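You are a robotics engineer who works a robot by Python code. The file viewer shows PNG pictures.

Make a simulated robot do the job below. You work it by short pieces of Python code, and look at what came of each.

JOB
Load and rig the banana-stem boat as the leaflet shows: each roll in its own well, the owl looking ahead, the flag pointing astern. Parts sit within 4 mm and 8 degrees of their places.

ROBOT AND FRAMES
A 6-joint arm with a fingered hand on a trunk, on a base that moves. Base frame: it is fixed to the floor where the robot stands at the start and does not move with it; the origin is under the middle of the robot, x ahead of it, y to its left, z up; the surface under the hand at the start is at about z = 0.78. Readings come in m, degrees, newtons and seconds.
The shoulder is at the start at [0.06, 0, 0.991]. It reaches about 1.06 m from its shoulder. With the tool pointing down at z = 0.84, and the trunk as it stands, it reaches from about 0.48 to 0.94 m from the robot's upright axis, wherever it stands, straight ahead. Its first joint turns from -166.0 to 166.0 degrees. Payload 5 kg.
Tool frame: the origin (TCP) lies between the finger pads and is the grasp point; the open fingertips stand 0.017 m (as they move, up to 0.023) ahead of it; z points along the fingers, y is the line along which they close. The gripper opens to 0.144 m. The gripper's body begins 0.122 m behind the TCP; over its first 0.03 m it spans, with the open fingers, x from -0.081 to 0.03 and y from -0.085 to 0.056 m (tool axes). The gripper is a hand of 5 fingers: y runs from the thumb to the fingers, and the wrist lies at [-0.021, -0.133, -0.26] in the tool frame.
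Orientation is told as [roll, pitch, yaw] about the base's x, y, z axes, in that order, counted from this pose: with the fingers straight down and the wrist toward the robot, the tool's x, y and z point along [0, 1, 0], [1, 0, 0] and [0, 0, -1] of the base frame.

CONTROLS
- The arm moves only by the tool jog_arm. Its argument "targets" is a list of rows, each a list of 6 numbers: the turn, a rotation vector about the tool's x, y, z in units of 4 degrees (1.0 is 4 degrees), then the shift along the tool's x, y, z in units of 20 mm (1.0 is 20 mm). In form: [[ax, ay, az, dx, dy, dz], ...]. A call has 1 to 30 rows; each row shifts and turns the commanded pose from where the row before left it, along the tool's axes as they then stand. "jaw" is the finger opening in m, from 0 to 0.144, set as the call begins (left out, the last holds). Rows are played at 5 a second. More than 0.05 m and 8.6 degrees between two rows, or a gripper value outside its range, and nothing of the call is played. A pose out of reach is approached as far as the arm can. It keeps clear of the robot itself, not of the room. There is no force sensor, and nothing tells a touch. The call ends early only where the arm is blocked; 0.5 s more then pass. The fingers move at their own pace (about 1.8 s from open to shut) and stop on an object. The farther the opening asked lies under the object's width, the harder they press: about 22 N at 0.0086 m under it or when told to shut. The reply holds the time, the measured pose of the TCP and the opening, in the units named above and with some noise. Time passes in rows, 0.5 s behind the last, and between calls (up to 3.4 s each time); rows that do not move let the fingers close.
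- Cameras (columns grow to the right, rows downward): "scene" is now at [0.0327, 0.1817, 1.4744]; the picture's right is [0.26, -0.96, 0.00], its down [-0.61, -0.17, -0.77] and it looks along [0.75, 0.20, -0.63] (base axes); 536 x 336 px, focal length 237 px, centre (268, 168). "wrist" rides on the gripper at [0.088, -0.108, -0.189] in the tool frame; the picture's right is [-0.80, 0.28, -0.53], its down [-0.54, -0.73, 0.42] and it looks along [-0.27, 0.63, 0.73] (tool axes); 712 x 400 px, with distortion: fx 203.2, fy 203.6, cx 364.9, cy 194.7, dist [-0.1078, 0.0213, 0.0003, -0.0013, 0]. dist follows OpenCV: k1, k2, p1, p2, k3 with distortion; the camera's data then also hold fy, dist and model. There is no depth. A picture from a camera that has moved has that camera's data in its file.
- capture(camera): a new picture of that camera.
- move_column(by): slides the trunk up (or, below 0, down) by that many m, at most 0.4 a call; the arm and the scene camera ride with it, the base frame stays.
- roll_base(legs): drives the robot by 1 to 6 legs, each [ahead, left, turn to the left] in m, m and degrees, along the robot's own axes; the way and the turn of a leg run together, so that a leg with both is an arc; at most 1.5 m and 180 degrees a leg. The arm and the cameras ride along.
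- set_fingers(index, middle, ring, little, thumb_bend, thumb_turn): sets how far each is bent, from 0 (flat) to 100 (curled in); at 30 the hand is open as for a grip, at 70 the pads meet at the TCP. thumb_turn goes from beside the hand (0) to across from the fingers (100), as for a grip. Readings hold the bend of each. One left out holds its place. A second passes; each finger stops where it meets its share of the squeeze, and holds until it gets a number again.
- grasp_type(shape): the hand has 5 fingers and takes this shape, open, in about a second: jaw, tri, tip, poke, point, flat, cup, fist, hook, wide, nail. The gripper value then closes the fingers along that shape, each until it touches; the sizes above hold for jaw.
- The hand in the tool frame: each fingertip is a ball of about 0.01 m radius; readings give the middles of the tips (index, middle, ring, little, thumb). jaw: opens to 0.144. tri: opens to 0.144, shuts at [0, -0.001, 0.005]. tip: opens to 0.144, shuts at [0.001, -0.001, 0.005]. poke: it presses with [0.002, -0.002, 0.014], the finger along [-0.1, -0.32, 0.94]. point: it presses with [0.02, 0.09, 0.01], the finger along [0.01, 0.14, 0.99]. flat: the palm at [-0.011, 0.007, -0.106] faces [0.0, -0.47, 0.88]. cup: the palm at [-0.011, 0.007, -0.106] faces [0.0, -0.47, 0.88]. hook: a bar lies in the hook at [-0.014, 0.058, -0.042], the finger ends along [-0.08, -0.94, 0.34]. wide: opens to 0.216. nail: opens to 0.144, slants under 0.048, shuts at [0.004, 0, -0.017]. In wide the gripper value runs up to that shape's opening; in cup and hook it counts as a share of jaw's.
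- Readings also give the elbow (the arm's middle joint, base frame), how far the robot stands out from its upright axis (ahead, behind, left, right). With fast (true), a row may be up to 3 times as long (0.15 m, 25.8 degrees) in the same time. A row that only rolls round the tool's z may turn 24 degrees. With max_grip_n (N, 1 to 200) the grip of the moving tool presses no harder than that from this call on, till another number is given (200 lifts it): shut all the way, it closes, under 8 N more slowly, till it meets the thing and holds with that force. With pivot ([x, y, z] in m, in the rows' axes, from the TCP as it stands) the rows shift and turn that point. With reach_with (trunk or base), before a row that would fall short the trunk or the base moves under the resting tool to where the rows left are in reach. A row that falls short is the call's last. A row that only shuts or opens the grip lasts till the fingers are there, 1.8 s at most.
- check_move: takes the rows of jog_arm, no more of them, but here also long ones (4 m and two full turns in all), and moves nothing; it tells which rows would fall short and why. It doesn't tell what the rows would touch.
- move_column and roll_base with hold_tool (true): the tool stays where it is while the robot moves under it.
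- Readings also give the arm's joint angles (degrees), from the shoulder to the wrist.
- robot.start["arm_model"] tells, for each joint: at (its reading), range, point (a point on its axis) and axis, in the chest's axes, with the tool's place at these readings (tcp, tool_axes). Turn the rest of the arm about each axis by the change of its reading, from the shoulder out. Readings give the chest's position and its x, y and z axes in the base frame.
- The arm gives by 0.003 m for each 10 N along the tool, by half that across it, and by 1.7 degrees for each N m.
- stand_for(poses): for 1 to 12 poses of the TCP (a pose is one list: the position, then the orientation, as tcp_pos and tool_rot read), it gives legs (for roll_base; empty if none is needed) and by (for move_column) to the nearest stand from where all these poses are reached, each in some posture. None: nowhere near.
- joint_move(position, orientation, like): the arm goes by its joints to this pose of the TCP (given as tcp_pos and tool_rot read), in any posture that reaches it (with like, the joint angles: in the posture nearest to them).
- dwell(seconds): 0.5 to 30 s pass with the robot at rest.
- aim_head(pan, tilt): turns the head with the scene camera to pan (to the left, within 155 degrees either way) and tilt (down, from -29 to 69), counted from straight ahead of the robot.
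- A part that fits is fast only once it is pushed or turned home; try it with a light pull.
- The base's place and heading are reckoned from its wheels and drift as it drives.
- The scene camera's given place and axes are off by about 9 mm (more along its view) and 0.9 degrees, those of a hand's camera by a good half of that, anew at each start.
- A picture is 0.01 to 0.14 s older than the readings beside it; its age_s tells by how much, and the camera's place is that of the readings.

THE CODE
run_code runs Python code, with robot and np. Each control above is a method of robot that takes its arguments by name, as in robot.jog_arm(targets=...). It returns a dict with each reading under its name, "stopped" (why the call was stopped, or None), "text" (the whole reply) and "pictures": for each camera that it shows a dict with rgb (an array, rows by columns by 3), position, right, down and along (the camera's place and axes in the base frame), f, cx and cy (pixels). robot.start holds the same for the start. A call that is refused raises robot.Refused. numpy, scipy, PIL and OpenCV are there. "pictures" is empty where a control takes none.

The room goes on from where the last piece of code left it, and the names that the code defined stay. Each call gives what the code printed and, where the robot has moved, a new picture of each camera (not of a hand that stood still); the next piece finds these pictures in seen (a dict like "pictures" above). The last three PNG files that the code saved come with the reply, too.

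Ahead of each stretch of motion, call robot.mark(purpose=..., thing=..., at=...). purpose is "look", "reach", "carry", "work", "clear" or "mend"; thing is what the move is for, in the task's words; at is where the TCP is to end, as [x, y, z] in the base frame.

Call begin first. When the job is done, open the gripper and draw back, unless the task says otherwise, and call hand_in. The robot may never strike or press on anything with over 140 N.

Request:
begin()

```text
The code runs in /workdir/runs/start0.
t: 0.0
tcp_pos: [0.5376, 0.0356, 1.0223]
tool_rot: [0.1, 0.1, 0.0]
grip_width: 0.1436
shape: jaw
bend: [30.0, 30.0, 30.0, 30.0, 30.0, 97.0]
fingertips: [[0.0086, 0.0812, 0.0062], [-0.0163, 0.082, 0.0057], [-0.0393, 0.0829, -0.0003], [-0.0616, 0.0796, -0.0265], [-0.0001, -0.083, 0.0031]]
joint angles: [-2.2, -16.7, 0.0, 120.2, -14.0, 46.0, -8.7]
elbow: [-0.0043, -0.0023, 1.3426]
trunk travel left (down, up): [-0.4, 0.19]
robot x, y, heading: [-0.0007, 0.0028, 0.3]
stands out: [0.645, 0.319, 0.319, 0.319]
chest position: [0.0007, 0.0006, 0.9905]
chest axes: [[1.0, 0.0, -0.0004], [0.0, 1.0, -0.0005], [0.0004, 0.0005, 1.0]]
head pan, tilt: [15.3, 39.2]
at 0 s; pictures: scene, wrist
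```

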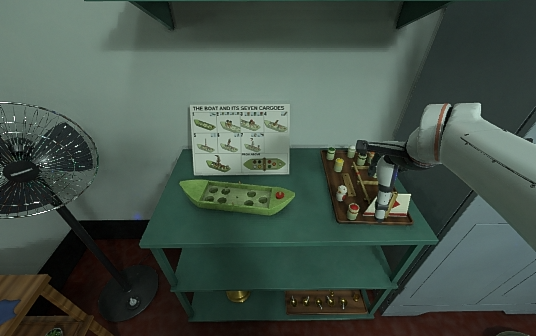

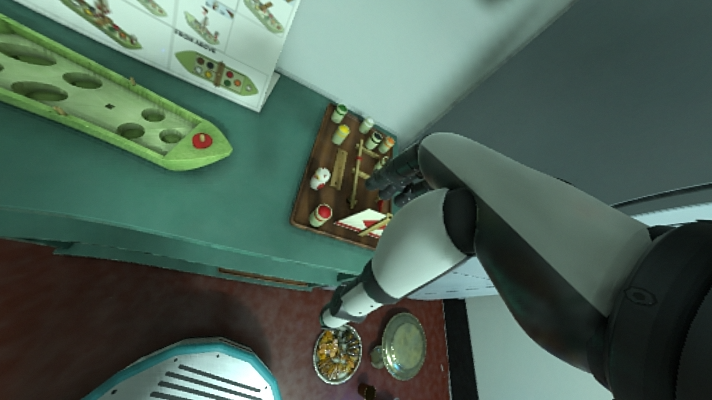

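```python
import numpy as np, cv2
from PIL import Image
print(robot.start.keys())
for k,v in robot.start.items():
    if k not in ('pictures','text'): print(k, v)
P=robot.start['pictures']
for c in P:
    print(c, {k:v for k,v in P[c].items() if k!='rgb'})
def crop(rgb,x0,y0,x1,y1,s,name):
    im=Image.fromarray(rgb[y0:y1,x0:x1]).resize((int((x1-x0)*s),int((y1-y0)*s)),Image.BICUBIC); im.save(name)
crop(P['scene']['rgb'],170,95,310,225,8,'a.png')
crop(P['scene']['rgb'],305,130,445,240,8,'b.png')
crop(P['wrist']['rgb'],0,0,420,260,3.5,'c.png')
```

```text
dict_keys(['stopped', 'text', 't', 'tcp_pos', 'tool_rot', 'grip_width', 'shape', 'bend', 'fingertips', 'joint angles', 'elbow', 'trunk travel left (down, up)', 'robot x, y, heading', 'stands out', 'chest position', 'chest axes', 'head pan, tilt', 'pictures', 'arm_model'])
stopped None
t 0.0
tcp_pos [0.5376, 0.0356, 1.0223]
tool_rot [0.1, 0.1, 0.0]
grip_width 0.1436
shape jaw
bend [30.0, 30.0, 30.0, 30.0, 30.0, 97.0]
fingertips [[0.0086, 0.0812, 0.0062], [-0.0163, 0.082, 0.0057], [-0.0393, 0.0829, -0.0003], [-0.0616, 0.0796, -0.0265], [-0.0001, -0.083, 0.0031]]
joint angles [-2.2, -16.7, 0.0, 120.2, -14.0, 46.0, -8.7]
elbow [-0.0043, -0.0023, 1.3426]
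trunk travel left (down, up) [-0.4, 0.19]
robot x, y, heading [-0.0007, 0.0028, 0.3]
stands out [0.645, 0.319, 0.319, 0.319]
chest position [0.0007, 0.0006, 0.9905]
chest axes [[1.0, 0.0, -0.0004], [0.0, 1.0, -0.0005], [0.0004, 0.0005, 1.0]]
head pan, tilt [15.3, 39.2]
arm_model {'at': [-2.18, -16.69, 0.0, 120.16, -14.05, 46.02, -8.66], 'range': [[-164.0, 164.0], [-84.0, 118.0], [0.0, 0.0], [2.0, 147.0], [-164.0, 164.0], [-164.0, 164.0], [-172.0, 172.0]], 'point': [[0.0597, -0.0004, -0.1714], [0.0596, -0.0005, 0.0003], [0.0291, -0.0017, 0.1019], [-0.0046, -0.003, 0.3503], [0.1321, 0.0021, 0.3579], [0.4033, 0.0125, 0.293], [0.4454, 0.0125, 0.2371]], 'axis': [[0.0004, 0.0005, -1.0], [-0.038, 0.9993, 0.0004], [0.0, 0.0, 0.0], [-0.038, 0.9993, 0.0004], [0.9719, 0.0371, -0.2325], [0.4053, 0.8562, -0.3204], [0.6021, 0.0004, -0.7984]], 'slides': [False, False, False, False, False, False, False], 'tcp': [0.5367, 0.0339, 0.0328], 'tool_axes': [[0.0, 1.0, 0.0005], [1.0, 0.0, 0.0004], [0.0004, 0.0005, -1.0]]}
scene {'position': array([0.0327, 0.1817, 1.4744]), 'right': array([ 2.643e-01, -9.644e-01,  3.000e-04]), 'down': array([-0.6099, -0.1674, -0.7746]), 'along': array([ 0.7471,  0.2045, -0.6325]), 'f': 236.8, 'cx': 268.0, 'cy': 168.0, 'age_s': 0.024}
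wrist {'position': array([0.4305, 0.1229, 1.2115]), 'right': array([ 0.2847, -0.7961,  0.5341]), 'down': array([-0.726 , -0.5429, -0.4221]), 'along': array([ 0.626 , -0.2676, -0.7325]), 'f': 203.2, 'cx': 364.9, 'cy': 194.7, 'fy': 203.6, 'dist': array([-0.1078,  0.0213,  0.0003, -0.0013,  0.    ]), 'model': 'radial', 'age_s': 0.042}
at 0 s; pictures: a.png, b.png, c.png
```

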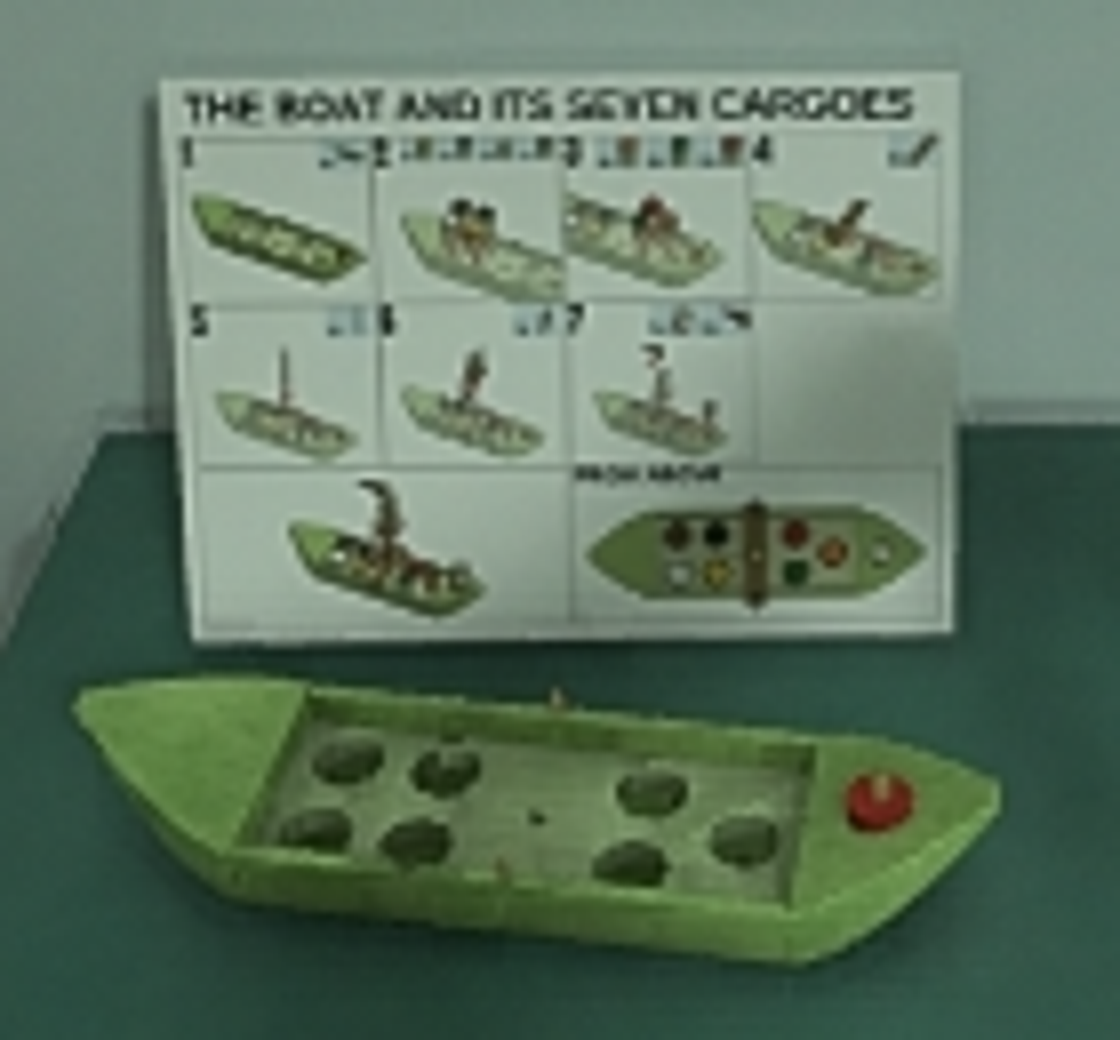

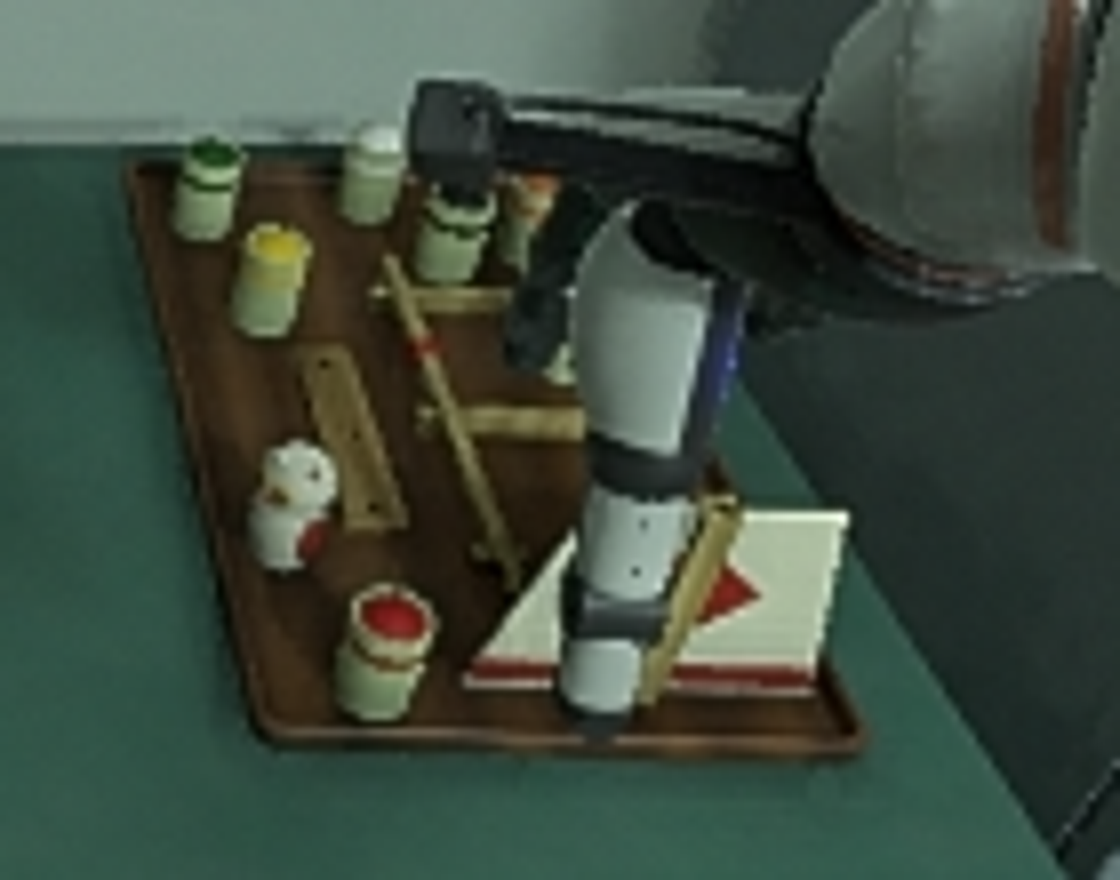

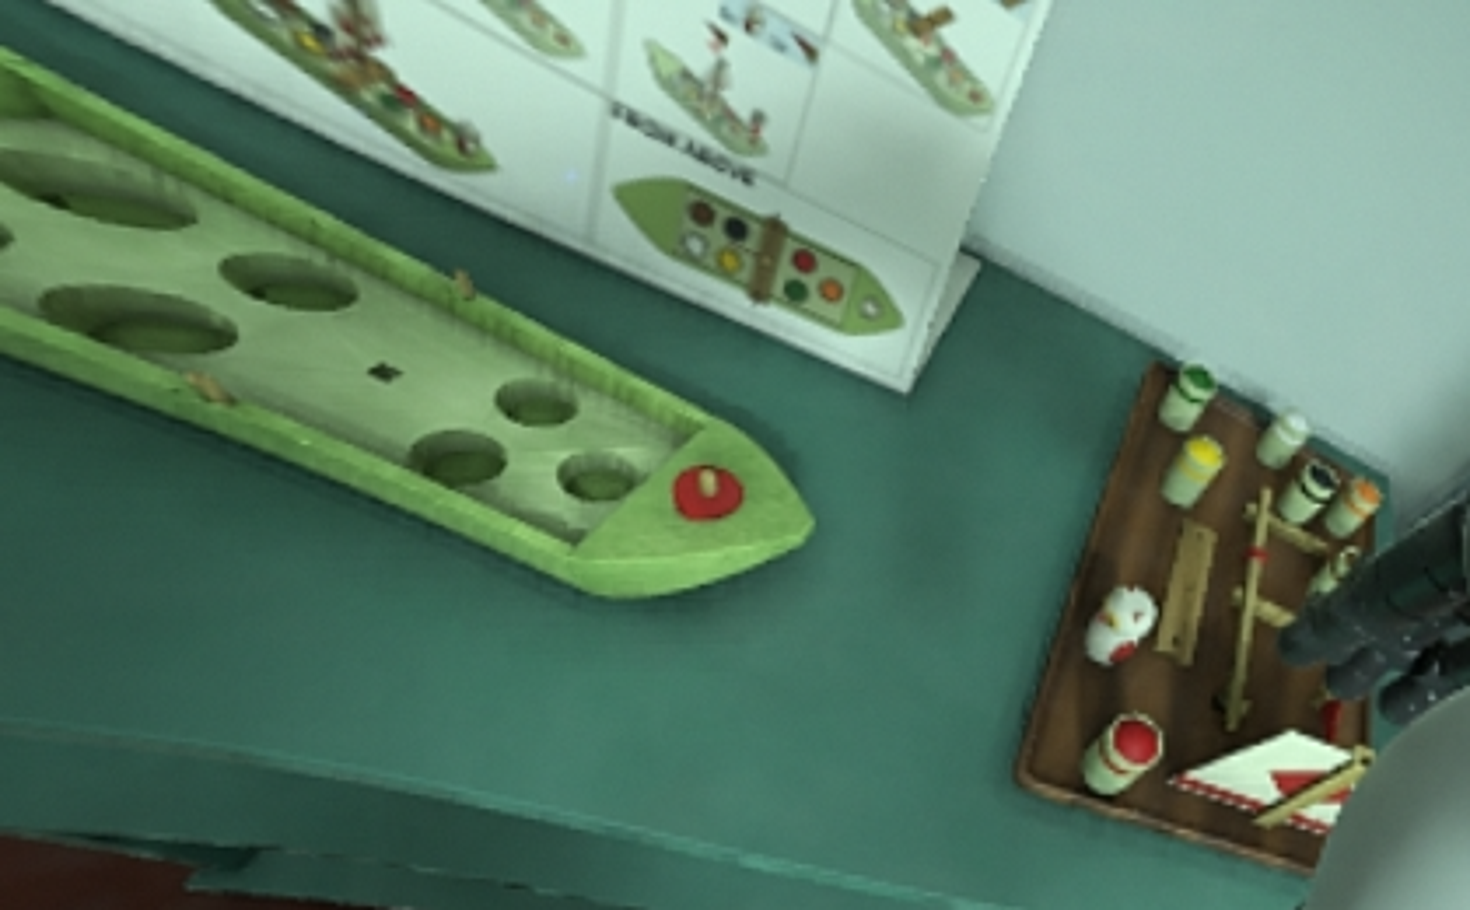

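```python
from scipy.spatial.transform import Rotation as Rot
import time
R0=np.array([[0,1,0],[1,0,0],[0,0,-1.]]).T
def Rrpy(rpy): return Rot.from_euler('xyz',rpy,degrees=True).as_matrix()@R0
def rpy_of(R): return Rot.from_matrix(R@R0.T).as_euler('xyz',degrees=True)
def avg(cam,n=8):
    ims=[];ps=[];rs=[]
    for i in range(n):
        r=robot.capture(camera=cam); p=r['pictures'][cam]; ims.append(p['rgb'].astype(np.float32)); ps.append(p); rs.append(r)
    q=dict(ps[-1]); q['rgbf']=np.mean(ims,0); q['rgb']=np.clip(q['rgbf']+.5,0,255).astype(np.uint8)
    for k in ('position','right','down','along'): q[k]=np.mean([p[k] for p in ps],0)
    q['ims']=ims; q['ps']=[p['position'] for p in ps]; q['last']=rs[-1]
    return q
S0=avg('scene',12); W0=avg('wrist',12)
print(S0['last']['text'])
print(np.std(S0['ps'],0),np.std(W0['ps'],0))
print(np.std(S0['ims'],0).mean(),np.std(W0['ims'],0).mean())
def crop(rgb,x0,y0,x1,y1,s,name,g=1.0):
    a=np.clip(rgb[y0:y1,x0:x1].astype(np.float32)*g,0,255).astype(np.uint8)
    im=Image.fromarray(a).resize((int((x1-x0)*s),int((y1-y0)*s)),Image.LANCZOS); im.save(name)
crop(S0['rgb'],185,98,295,180,12,'a.png',1.3)
crop(W0['rgb'],280,90,420,260,7,'b.png',1.2)
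crop(W0['rgb'],140,0,310,120,8,'c.png',1.1)
```

```text
taken
[0.0000000e+00 0.0000000e+00 4.4408921e-16] [5.55111512e-17 0.00000000e+00 2.22044605e-16]
0.73191184 1.928741
at 0 s; pictures: a.png, b.png, c.png
```

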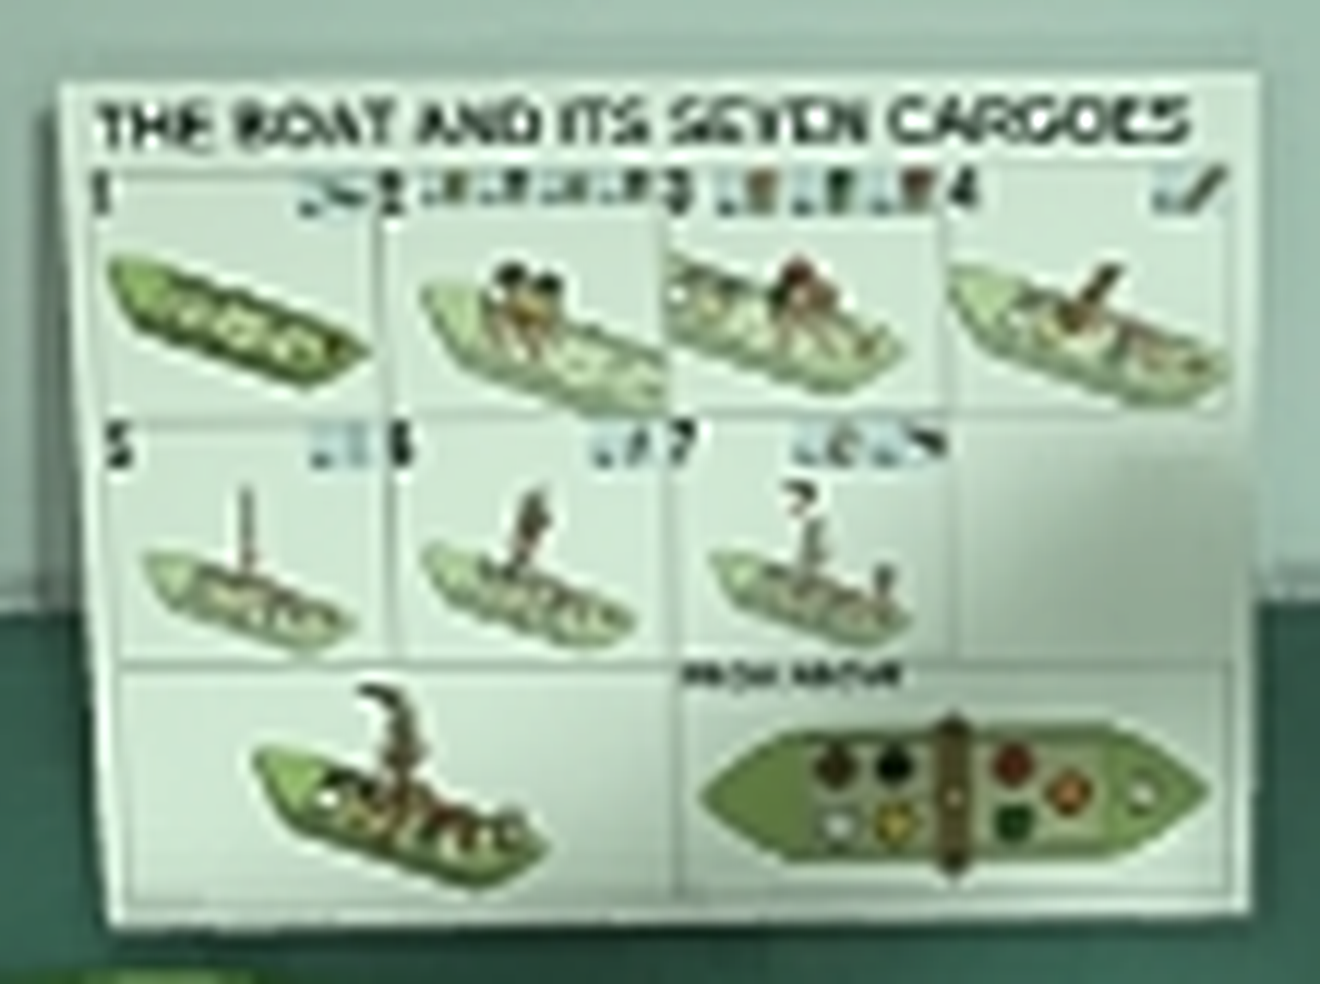

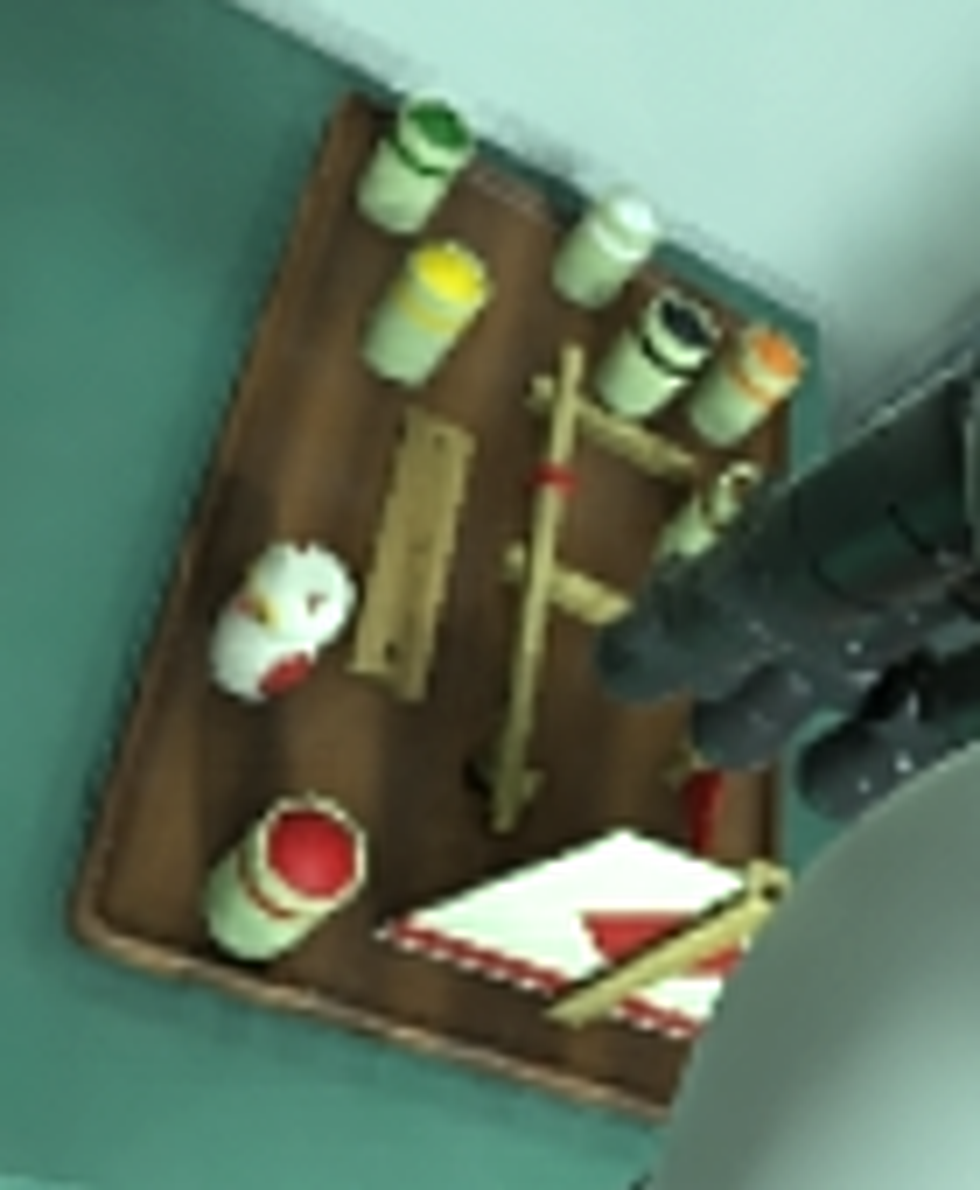

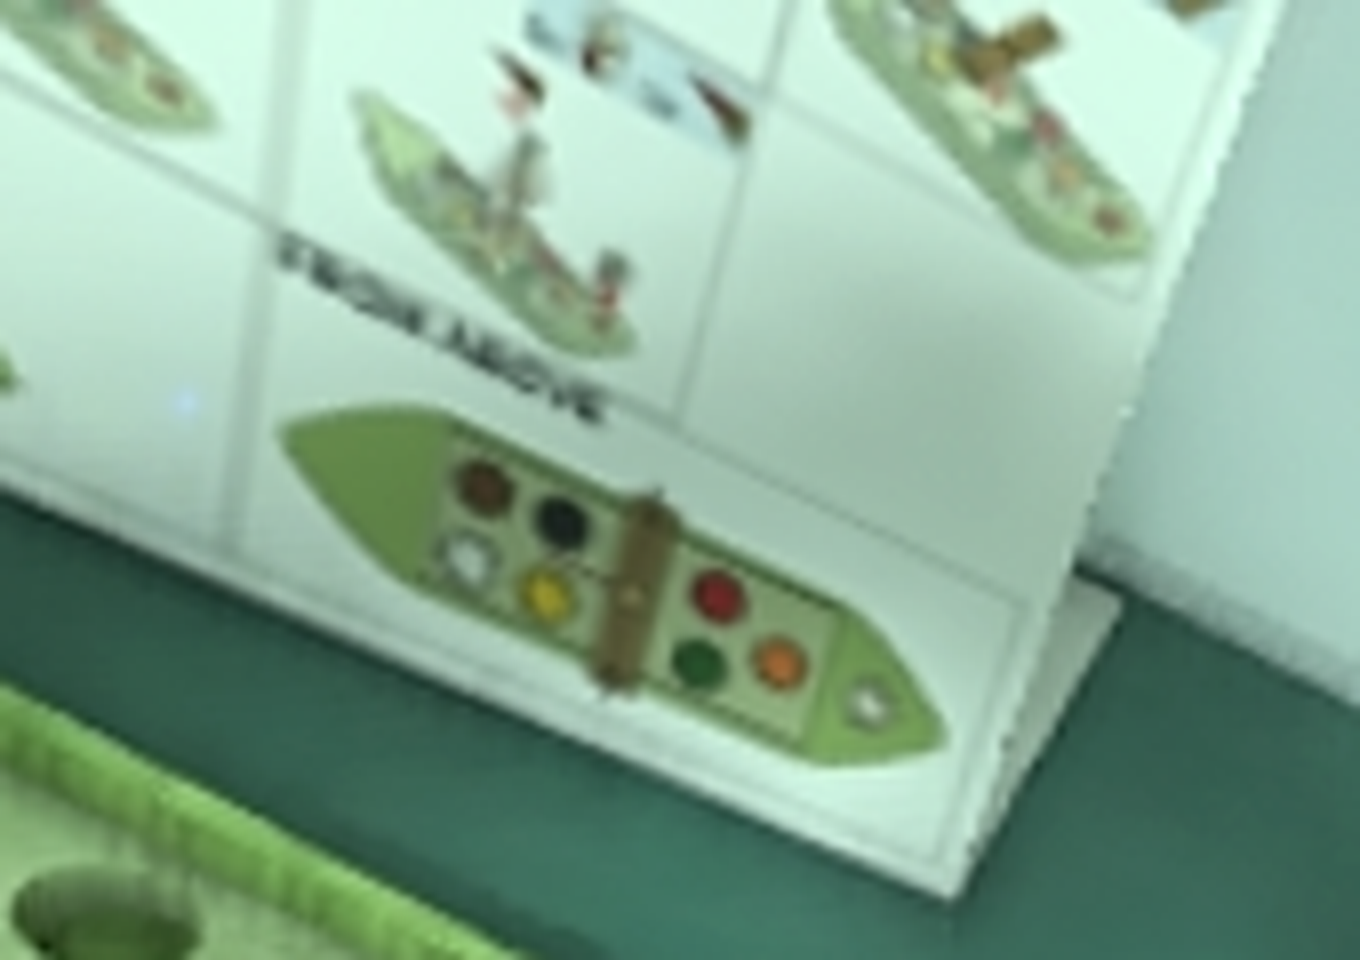

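```python
def camR(p):
    M=np.array([p['right'],p['down'],p['along']]).T
    U,_,Vt=np.linalg.svd(M); return U@Vt
def proj(p,X):
    X=np.atleast_2d(np.asarray(X,float)); c=(X-p['position'])@camR(p)
    x=c[:,0]/c[:,2]; y=c[:,1]/c[:,2]
    if 'dist' in p:
        k1,k2,p1,p2,k3=p['dist']; r2=x*x+y*y; d=1+k1*r2+k2*r2**2+k3*r2**3
        x,y=x*d+2*p1*x*y+p2*(r2+2*x*x), y*d+p1*(r2+2*y*y)+2*p2*x*y
    return np.c_[p['f']*x+p['cx'],p.get('fy',p['f'])*y+p['cy']]
def ray(p,u,v):
    xd=(u-p['cx'])/p['f']; yd=(v-p['cy'])/p.get('fy',p['f']); x,y=xd,yd
    if 'dist' in p:
        k1,k2,p1,p2,k3=p['dist']
        for i in range(60):
            r2=x*x+y*y; d=1+k1*r2+k2*r2**2+k3*r2**3
            x,y=(xd-(2*p1*x*y+p2*(r2+2*x*x)))/d,(yd-(p1*(r2+2*y*y)+2*p2*x*y))/d
    d=camR(p)@np.array([x,y,1.]); return d/np.linalg.norm(d)
def onz(p,u,v,z):
    d=ray(p,u,v); return p['position']+d*(z-p['position'][2])/d[2]
def tri(obs):
    A=np.zeros((3,3));b=np.zeros(3)
    for p,u,v in obs:
        d=ray(p,u,v); M=np.eye(3)-np.outer(d,d); A+=M;b+=M@p['position']
    X=np.linalg.solve(A,b)
    return X,[np.round(proj(p,X)[0]-[u,v],2) for p,u,v in obs]
# continuous pixel coords: pixel i covers [i,i+1)
np.set_printoptions(precision=4,suppress=True,linewidth=160)
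def sa(x,y): return (S0,170+x/8,95+y/8)
def sb(x,y): return (S0,305+x/8,130+y/8)
def wc(x,y): return (W0,x/3.5,y/3.5)
def wb(x,y): return (W0,280+x/7,90+y/7)
for n,o in dict(hole=[sa(537,817),wc(384,372)],redwell=[sa(651,793),wc(537,402)],greenwell=[sa(630,863),wc(457,458)],orangewell=[sa(744,841),wc(599,477)],
  blackwell=[sa(445,770),wc(288,282)],yellowwell=[sa(415,842),wc(138,320)],peg=[sa(882,778),wc(708,472)],bow=[sa(998,790),wc(813,522)],
  leafBR=[sa(955,632),wc(908,392)],green=[sb(215,155),wb(435,128)],yellow=[sb(278,243),wb(450,272)],white=[sb(378,140),wb(632,215)],red=[sb(392,615),wb(313,853)],
  sailcorner=[sb(463,685),wb(378,935)],sailtop=[sb(722,503),wb(768,880)],masttip=[sb(390,257),wb(572,347)],mastfoot=[sb(515,590),wb(502,830)],
  th1=[sb(325,363),wb(438,440)],th2=[sb(375,507),wb(392,652)],trayc=[sb(262,735),wb(80,925)],trayb=[sb(125,165),wb(350,97)]).items():
    X,e=tri(o); print(n,X,e)
```

```text
hole [0.597  0.4565 0.8342] [array([-0.26, -0.77]), array([0.5 , 1.98])]
redwell [0.6242 0.4097 0.8364] [array([-0.3 , -0.82]), array([0.29, 1.95])]
greenwell [0.5783 0.4042 0.8369] [array([-0.28, -0.63]), array([0.43, 1.59])]
orangewell [0.6074 0.3598 0.8357] [array([-0.46, -0.99]), array([0.47, 2.33])]
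blackwell [0.6131 0.5091 0.8342] [array([-0.14, -0.49]), array([0.43, 1.38])]
yellowwell [0.5672 0.5045 0.8331] [array([-0.17, -0.51]), array([0.88, 1.64])]
peg [0.6116 0.298  0.8899] [array([-0.6 , -1.28]), array([0.47, 3.12])]
bow [0.6204 0.2492 0.888 ] [array([-0.86, -1.46]), array([0.75, 3.54])]
leafBR [0.7662 0.2927 0.8449] [array([-0.21, -0.72]), array([-0.1,  1.4])]
green [0.7737 0.1451 0.9832] [array([-0.05,  0.56]), array([ 0.53, -0.95])]
yellow [0.695  0.1189 1.0025] [array([-0.3 , -0.84]), array([-0.22,  1.89])]
white [0.5456 0.111  1.1449] [array([-0.69,  1.73]), array([ 5.32, -5.  ])]
red [0.6344 0.0509 0.8595] [array([-2.86, -0.6 ]), array([3.85, 2.7 ])]
sailcorner [0.658  0.007  0.7979] [array([-2.95, -0.26]), array([3.76, 1.95])]
sailtop [ 0.7147 -0.0865  0.876 ] [array([-2.57,  1.4 ]), array([ 4.03, -0.32])]
masttip [0.6032 0.0944 1.0731] [array([-1.75, -2.17]), array([1.27, 7.17])]
mastfoot [ 0.7226 -0.0188  0.7982] [array([-2.81,  0.1 ]), array([3.57, 1.41])]
th1 [0.7604 0.0853 0.8936] [array([-1.87, -1.47]), array([1.64, 3.59])]
th2 [0.7317 0.0528 0.8316] [array([-2.83, -0.93]), array([3.26, 3.08])]
trayc [0.6015 0.0935 0.8069] [array([-2.58, -1.08]), array([3.3 , 3.11])]
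trayb [0.8899 0.184  0.8927] [array([-0.01,  0.32]), array([ 0.24, -0.49])]
at 0 s; pictures: none, as the robot has not moved
```

```python
def ortho(p,z,xr,yr,res,name=None,g=1.0,grid=0.05,interp=cv2.INTER_CUBIC):
    # picture: up = +x, left = +y
    xs=np.arange(xr[1],xr[0],-res); ys=np.arange(yr[1],yr[0],-res)
    Y,X=np.meshgrid(ys,xs); pts=np.c_[X.ravel(),Y.ravel(),np.full(X.size,z)]
    uv=proj(p,pts)-0.5
    src=p.get('rgbf',p['rgb']).astype(np.float32)
    im=cv2.remap(src,uv[:,0].reshape(X.shape).astype(np.float32),uv[:,1].reshape(X.shape).astype(np.float32),interp)
    im=np.clip(im*g,0,255).astype(np.uint8).copy()
    if grid:
        for x in np.arange(np.ceil(xr[0]/grid)*grid,xr[1],grid):
            r=int(round((xr[1]-x)/res)); im[r:r+1,::4]=(255,255,0); cv2.putText(im,'%.2f'%x,(2,r-2),0,0.4,(255,255,0))
        for y in np.arange(np.ceil(yr[0]/grid)*grid,yr[1],grid):
            c=int(round((yr[1]-y)/res)); im[::4,c:c+1]=(255,255,0); cv2.putText(im,'%.2f'%y,(c+2,12),0,0.4,(255,255,0))
    if name: Image.fromarray(im).save(name)
    return im
ortho(S0,0.78,(0.35,1.15),(-0.3,1.0),0.001,'a.png',1.4,0.1);
ortho(W0,0.78,(0.35,1.15),(-0.3,1.0),0.001,'b.png',1.1,0.1);
crop(S0['rgb'],0,0,536,336,2.6,'c.png',1.4)
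```

```text
at 0 s; pictures: a.png, b.png, c.png
```

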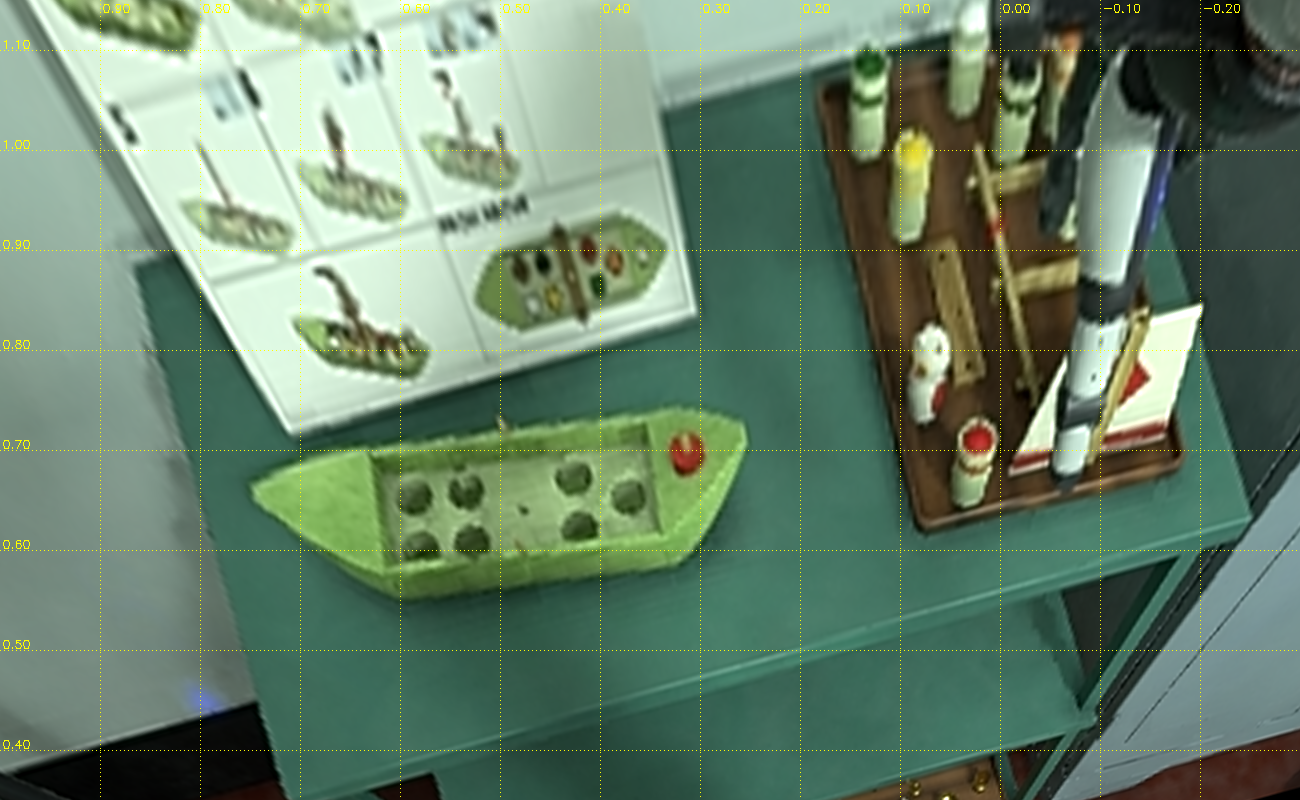

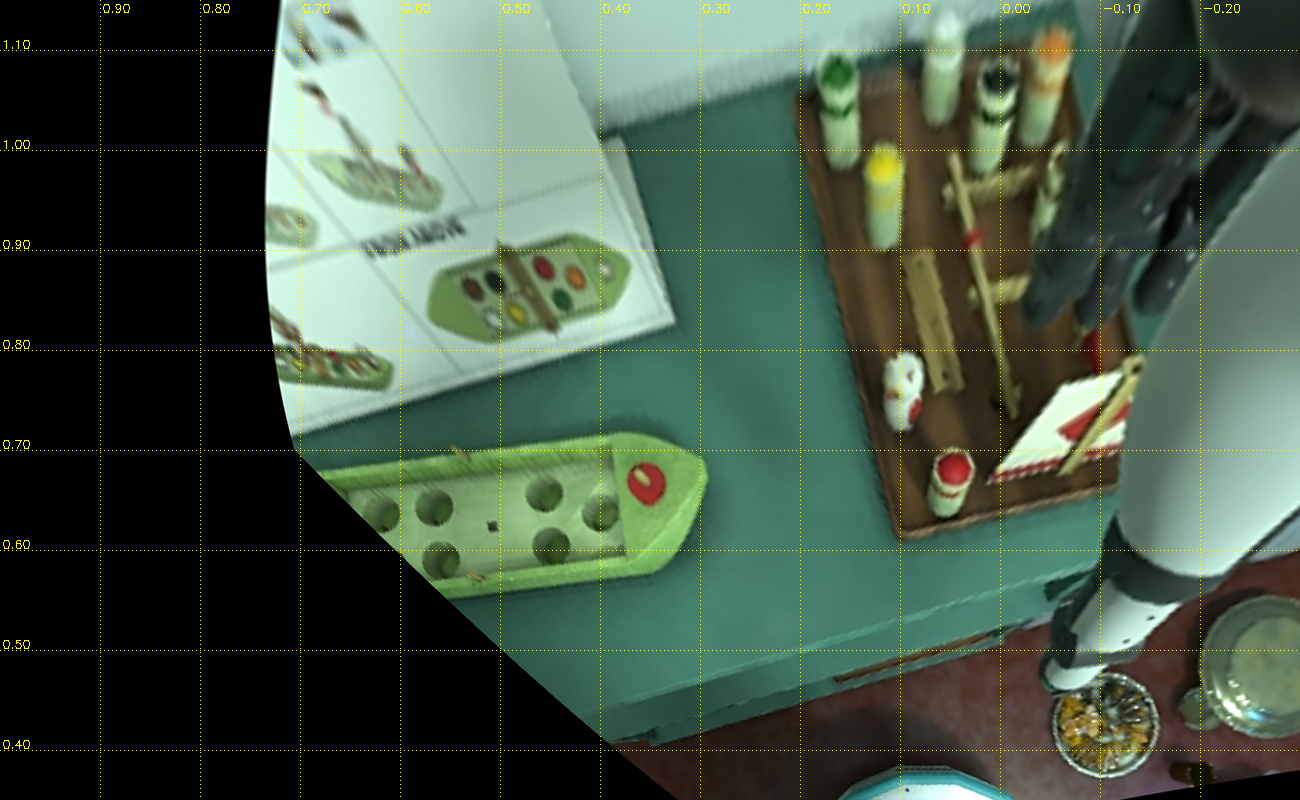

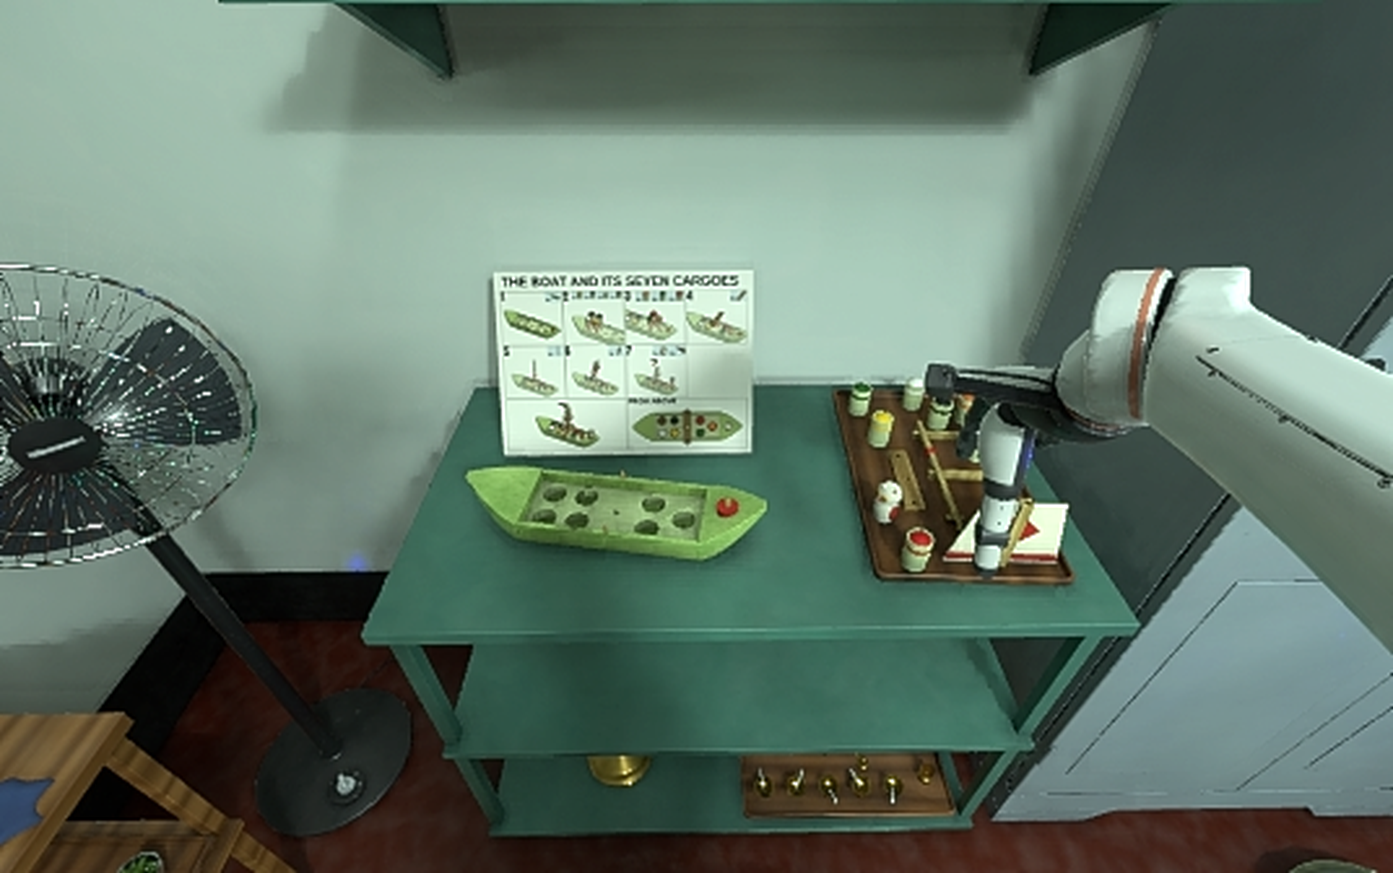

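```python
def sc(x,y): return (S0,x/2.6,y/2.6)
FL=onz(*sc(364,637),0.78);FR=onz(*sc(1138,624),0.78);BL=onz(*sc(476,388),0.78);BM=onz(*sc(830,387),0.78)
print(FL,FR,BL,BM)
ang=np.degrees(np.arctan2(FR[0]-FL[0],FL[1]-FR[1])); print('table ang',ang)
a=np.radians(ang); U=np.array([np.cos(a),np.sin(a),0]);V=np.array([-np.sin(a),np.cos(a),0])
uvz=lambda X: np.array([X@U,X@V,X[2]])
for n,X in dict(FL=FL,FR=FR,BL=BL,BM=BM,cab=onz(*sc(993,820),0.0),cab2=onz(*sc(1390,812),0.0),leg=onz(*sc(968,828),0.0),legL=onz(*sc(495,835),0.0),skirt=onz(*sc(300,622),0.0),fan=onz(*sc(335,765),0.03)).items(): print(n,uvz(X))
def onplane(p,u,v,n,d):
    r=ray(p,u,v); return p['position']+r*(d-p['position']@n)/(r@n)
uw=BM@U+0.02
for n,o in dict(br=sc(452,78),br2=sc(1031,74),brtop=sc(440,5),cabw=sc(1160,20),cabw2=sc(1020,360)).items(): print(n,uvz(onplane(*o,U,uw)))
AM=robot.start['arm_model']
def fk(q,chest=np.array([0,0,0.9905]),head=0.,allp=False):
    T=np.eye(4); pts=[]
    for i in range(7):
        pts.append((T@np.r_[AM['point'][i],1])[:3])
        if i==2: continue
        ax=np.array(AM['axis'][i]);ax/=np.linalg.norm(ax);pt=np.array(AM['point'][i])
        R=Rot.from_rotvec(ax*np.radians(q[i]-AM['at'][i])).as_matrix()
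        M=np.eye(4);M[:3,:3]=R;M[:3,3]=pt-R@pt;T=T@M
    p=(T@np.r_[AM['tcp'],1])[:3];R=T[:3,:3]@np.array(AM['tool_axes']).T
    H=Rot.from_euler('z',head,degrees=True).as_matrix()
    if allp: return H@p+chest,H@R,np.array(pts)@H.T+chest
    return H@p+chest,H@R
from scipy.optimize import least_squares
IDX=[0,1,3,4,5,6]
lo=np.array([AM['range'][i][0] for i in IDX]);hi=np.array([AM['range'][i][1] for i in IDX])
def ik(p,R,q0,chest=np.array([0,0,0.9905]),head=0.):
    def f(x):
        q=np.zeros(7);q[IDX]=x;pp,RR=fk(q,chest,head)
        return np.r_[(pp-p)*10,Rot.from_matrix(RR@R.T).as_rotvec()]
    s=least_squares(f,np.clip(np.array(q0,float)[IDX],lo+.1,hi-.1),bounds=(lo,hi),max_nfev=60)
    q=np.zeros(7);q[IDX]=s.x;return q,np.linalg.norm(s.fun)
print(fk(AM['at'],allp=True))
print([m for m in dir(robot) if not m.startswith('_')])
```

```text
[0.3514 0.7088 0.78  ] [ 0.6337 -0.2484  0.78  ] [0.8845 0.867  0.78  ] [1.0731 0.1932 0.78  ]
table ang 16.433883747110556
FL [0.5375 0.5804 0.78  ]
FR [ 0.5375 -0.4176  0.78  ]
BL [1.0936 0.5813 0.78  ]
BM [ 1.0839 -0.1183  0.78  ]
cab [ 0.5743 -0.4816  0.    ]
cab2 [ 0.5732 -1.3487  0.    ]
leg [ 0.5602 -0.4223  0.    ]
legL [0.5664 0.5816 0.    ]
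skirt [1.099  1.2428 0.    ]
fan [0.7026 0.9645 0.03  ]
br [1.1039 0.4981 1.3136]
br2 [ 1.1039 -0.3426  1.3164]
brtop [1.1039 0.4927 1.4   ]
cabw [ 1.1039 -0.5016  1.3817]
cabw2 [ 1.1039 -0.4908  0.8257]
(array([0.5367, 0.0339, 1.0233]), array([[ 0.    ,  1.    ,  0.0004],
       [ 1.    ,  0.    ,  0.0005],
       [ 0.0005,  0.0004, -1.    ]]), array([[ 0.0597, -0.0004,  0.8191],
       [ 0.0596, -0.0005,  0.9908],
       [ 0.0291, -0.0017,  1.0924],
       [-0.0046, -0.003 ,  1.3408],
       [ 0.1321,  0.0021,  1.3484],
       [ 0.4033,  0.0125,  1.2835],
       [ 0.4454,  0.0125,  1.2276]]))
['Refused', 'start']
at 0 s; pictures: none, as the robot has not moved
```

```python
items=dict(green=(1.0,-0.135),yellow=(0.91,-0.16),white=(1.015,-0.235),black=(0.95,-0.27),orange=(0.965,-0.33),brown=(0.875,-0.315),red=(0.64,-0.14),owl=(0.74,-0.125),
 thwart=(0.81,-0.17),mast=(0.84,-0.23),sail=(0.64,-0.265),sternw=(0.75,0.40),forew=(0.71,0.2))
def feas(u0,v0,zc=0.9905):
    for n,(u,v) in items.items():
        s=''
        for sgn in (-1,1):
            q=np.array(AM['at']);ss=''
            for yaw in np.arange(0,181,15)*sgn:
                q,e=ik(np.array([u-u0,v-v0,0.84]),Rrpy([0,0,yaw]),q,np.array([0,0,zc]))
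                ss+='#' if e<1e-3 else '.'
            s+= ss[::-1] if sgn<0 else '|'+ss[1:]
        print('%8s'%n,s)
feas(0.16,-0.05)
for pos in [(0.56,0.36,0.92),(0.56,0.36,1.15)]:
    for zc in (0.85,0.99,1.15):
        s=''
        for az in range(-60,151,15):
            z=np.array([np.cos(np.radians(az)),np.sin(np.radians(az)),0]);x=np.array([0,0,1.]);R=np.array([x,np.cross(z,x),z]).T
            best=min((ik(np.array(pos),R,[-30,0,0,120,a,b,c],np.array([0,0,zc]))[1] for a,b,c in [(0,60,0),(90,60,-90),(-90,60,90),(0,-60,0),(90,-60,90),(-90,-60,-90)]))
            s+='#' if best<1e-3 else '.'
        print(pos,zc,s)
```

```text
green .......######|###.........
  yellow ....#########|######......
   white .......######|##..........
   black .....########|###.........
  orange ......#######|##..........
   brown ...##########|#####.......
     red #############|#######.....
     owl #############|#######.....
  thwart #############|#######.....
    mast ..###########|######......
    sail #############|######......
  sternw .......######|#########...
   forew #############|#########...
(0.56, 0.36, 0.92) 0.85 ...############
(0.56, 0.36, 0.92) 0.99 ...############
(0.56, 0.36, 0.92) 1.15 ..#############
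(0.56, 0.36, 1.15) 0.85 ...############
(0.56, 0.36, 1.15) 0.99 ...############
(0.56, 0.36, 1.15) 1.15 ...############
at 0 s; pictures: none, as the robot has not moved
```

```python
robot.mark(purpose="reach",thing="the rolls on the tray (one stand for tray and boat)",at=[0.68,0.175,1.02])
r=robot.roll_base(legs=[[0.172,-0.036,16.2]])
print(r['text'])
r=robot.aim_head(pan=2,tilt=48)
print(r['text'])
S1=avg('scene',8); W1=avg('wrist',12)
crop(S1['rgb'],100,40,460,290,4,'a.png',1.3)
crop(W1['rgb'],0,0,712,400,2,'b.png',1.0)
```

```text
t: 1.7
tcp_pos: [0.6833, 0.1713, 1.0223]
tool_rot: [-0.1, 0.1, 16.4]
grip_width: 0.1437
shape: jaw
bend: [30.0, 30.0, 30.0, 30.0, 30.0, 97.0]
fingertips: [[0.0086, 0.0812, 0.0062], [-0.0163, 0.082, 0.0057], [-0.0393, 0.0829, -0.0003], [-0.0617, 0.0799, -0.0275], [-0.0001, -0.083, 0.0031]]
joint angles: [-2.2, -16.6, 0.0, 120.1, -14.2, 46.1, -8.6]
elbow: [0.1759, -0.0175, 1.3402]
trunk travel left (down, up): [-0.4, 0.19]
robot x, y, heading: [0.1791, -0.0147, 16.4]
stands out: [0.646, 0.319, 0.319, 0.319]
chest position: [0.1774, -0.0123, 0.9913]
chest axes: [[0.9596, 0.2812, -0.0005], [-0.2812, 0.9596, -0.0004], [0.0003, 0.0006, 1.0]]
head pan, tilt: [15.3, 39.2]
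t: 2.9
tcp_pos: [0.6834, 0.171, 1.0224]
tool_rot: [-0.1, 0.0, 16.4]
grip_width: 0.1437
shape: jaw
bend: [30.0, 30.0, 30.0, 30.0, 30.0, 97.0]
fingertips: [[0.0086, 0.0812, 0.0062], [-0.0163, 0.082, 0.0057], [-0.0393, 0.0829, -0.0003], [-0.0617, 0.0799, -0.0275], [-0.0001, -0.083, 0.0031]]
joint angles: [-2.2, -16.6, 0.0, 120.1, -14.1, 46.1, -8.6]
elbow: [0.1759, -0.0175, 1.3402]
trunk travel left (down, up): [-0.4, 0.19]
robot x, y, heading: [0.1793, -0.0148, 16.4]
stands out: [0.646, 0.319, 0.319, 0.319]
chest position: [0.1774, -0.0124, 0.9914]
chest axes: [[0.9598, 0.2808, -0.0004], [-0.2808, 0.9598, -0.0004], [0.0003, 0.0005, 1.0]]
head pan, tilt: [2.1, 48.1]
at 3 s; pictures: scene, wrist, a.png, b.png
```

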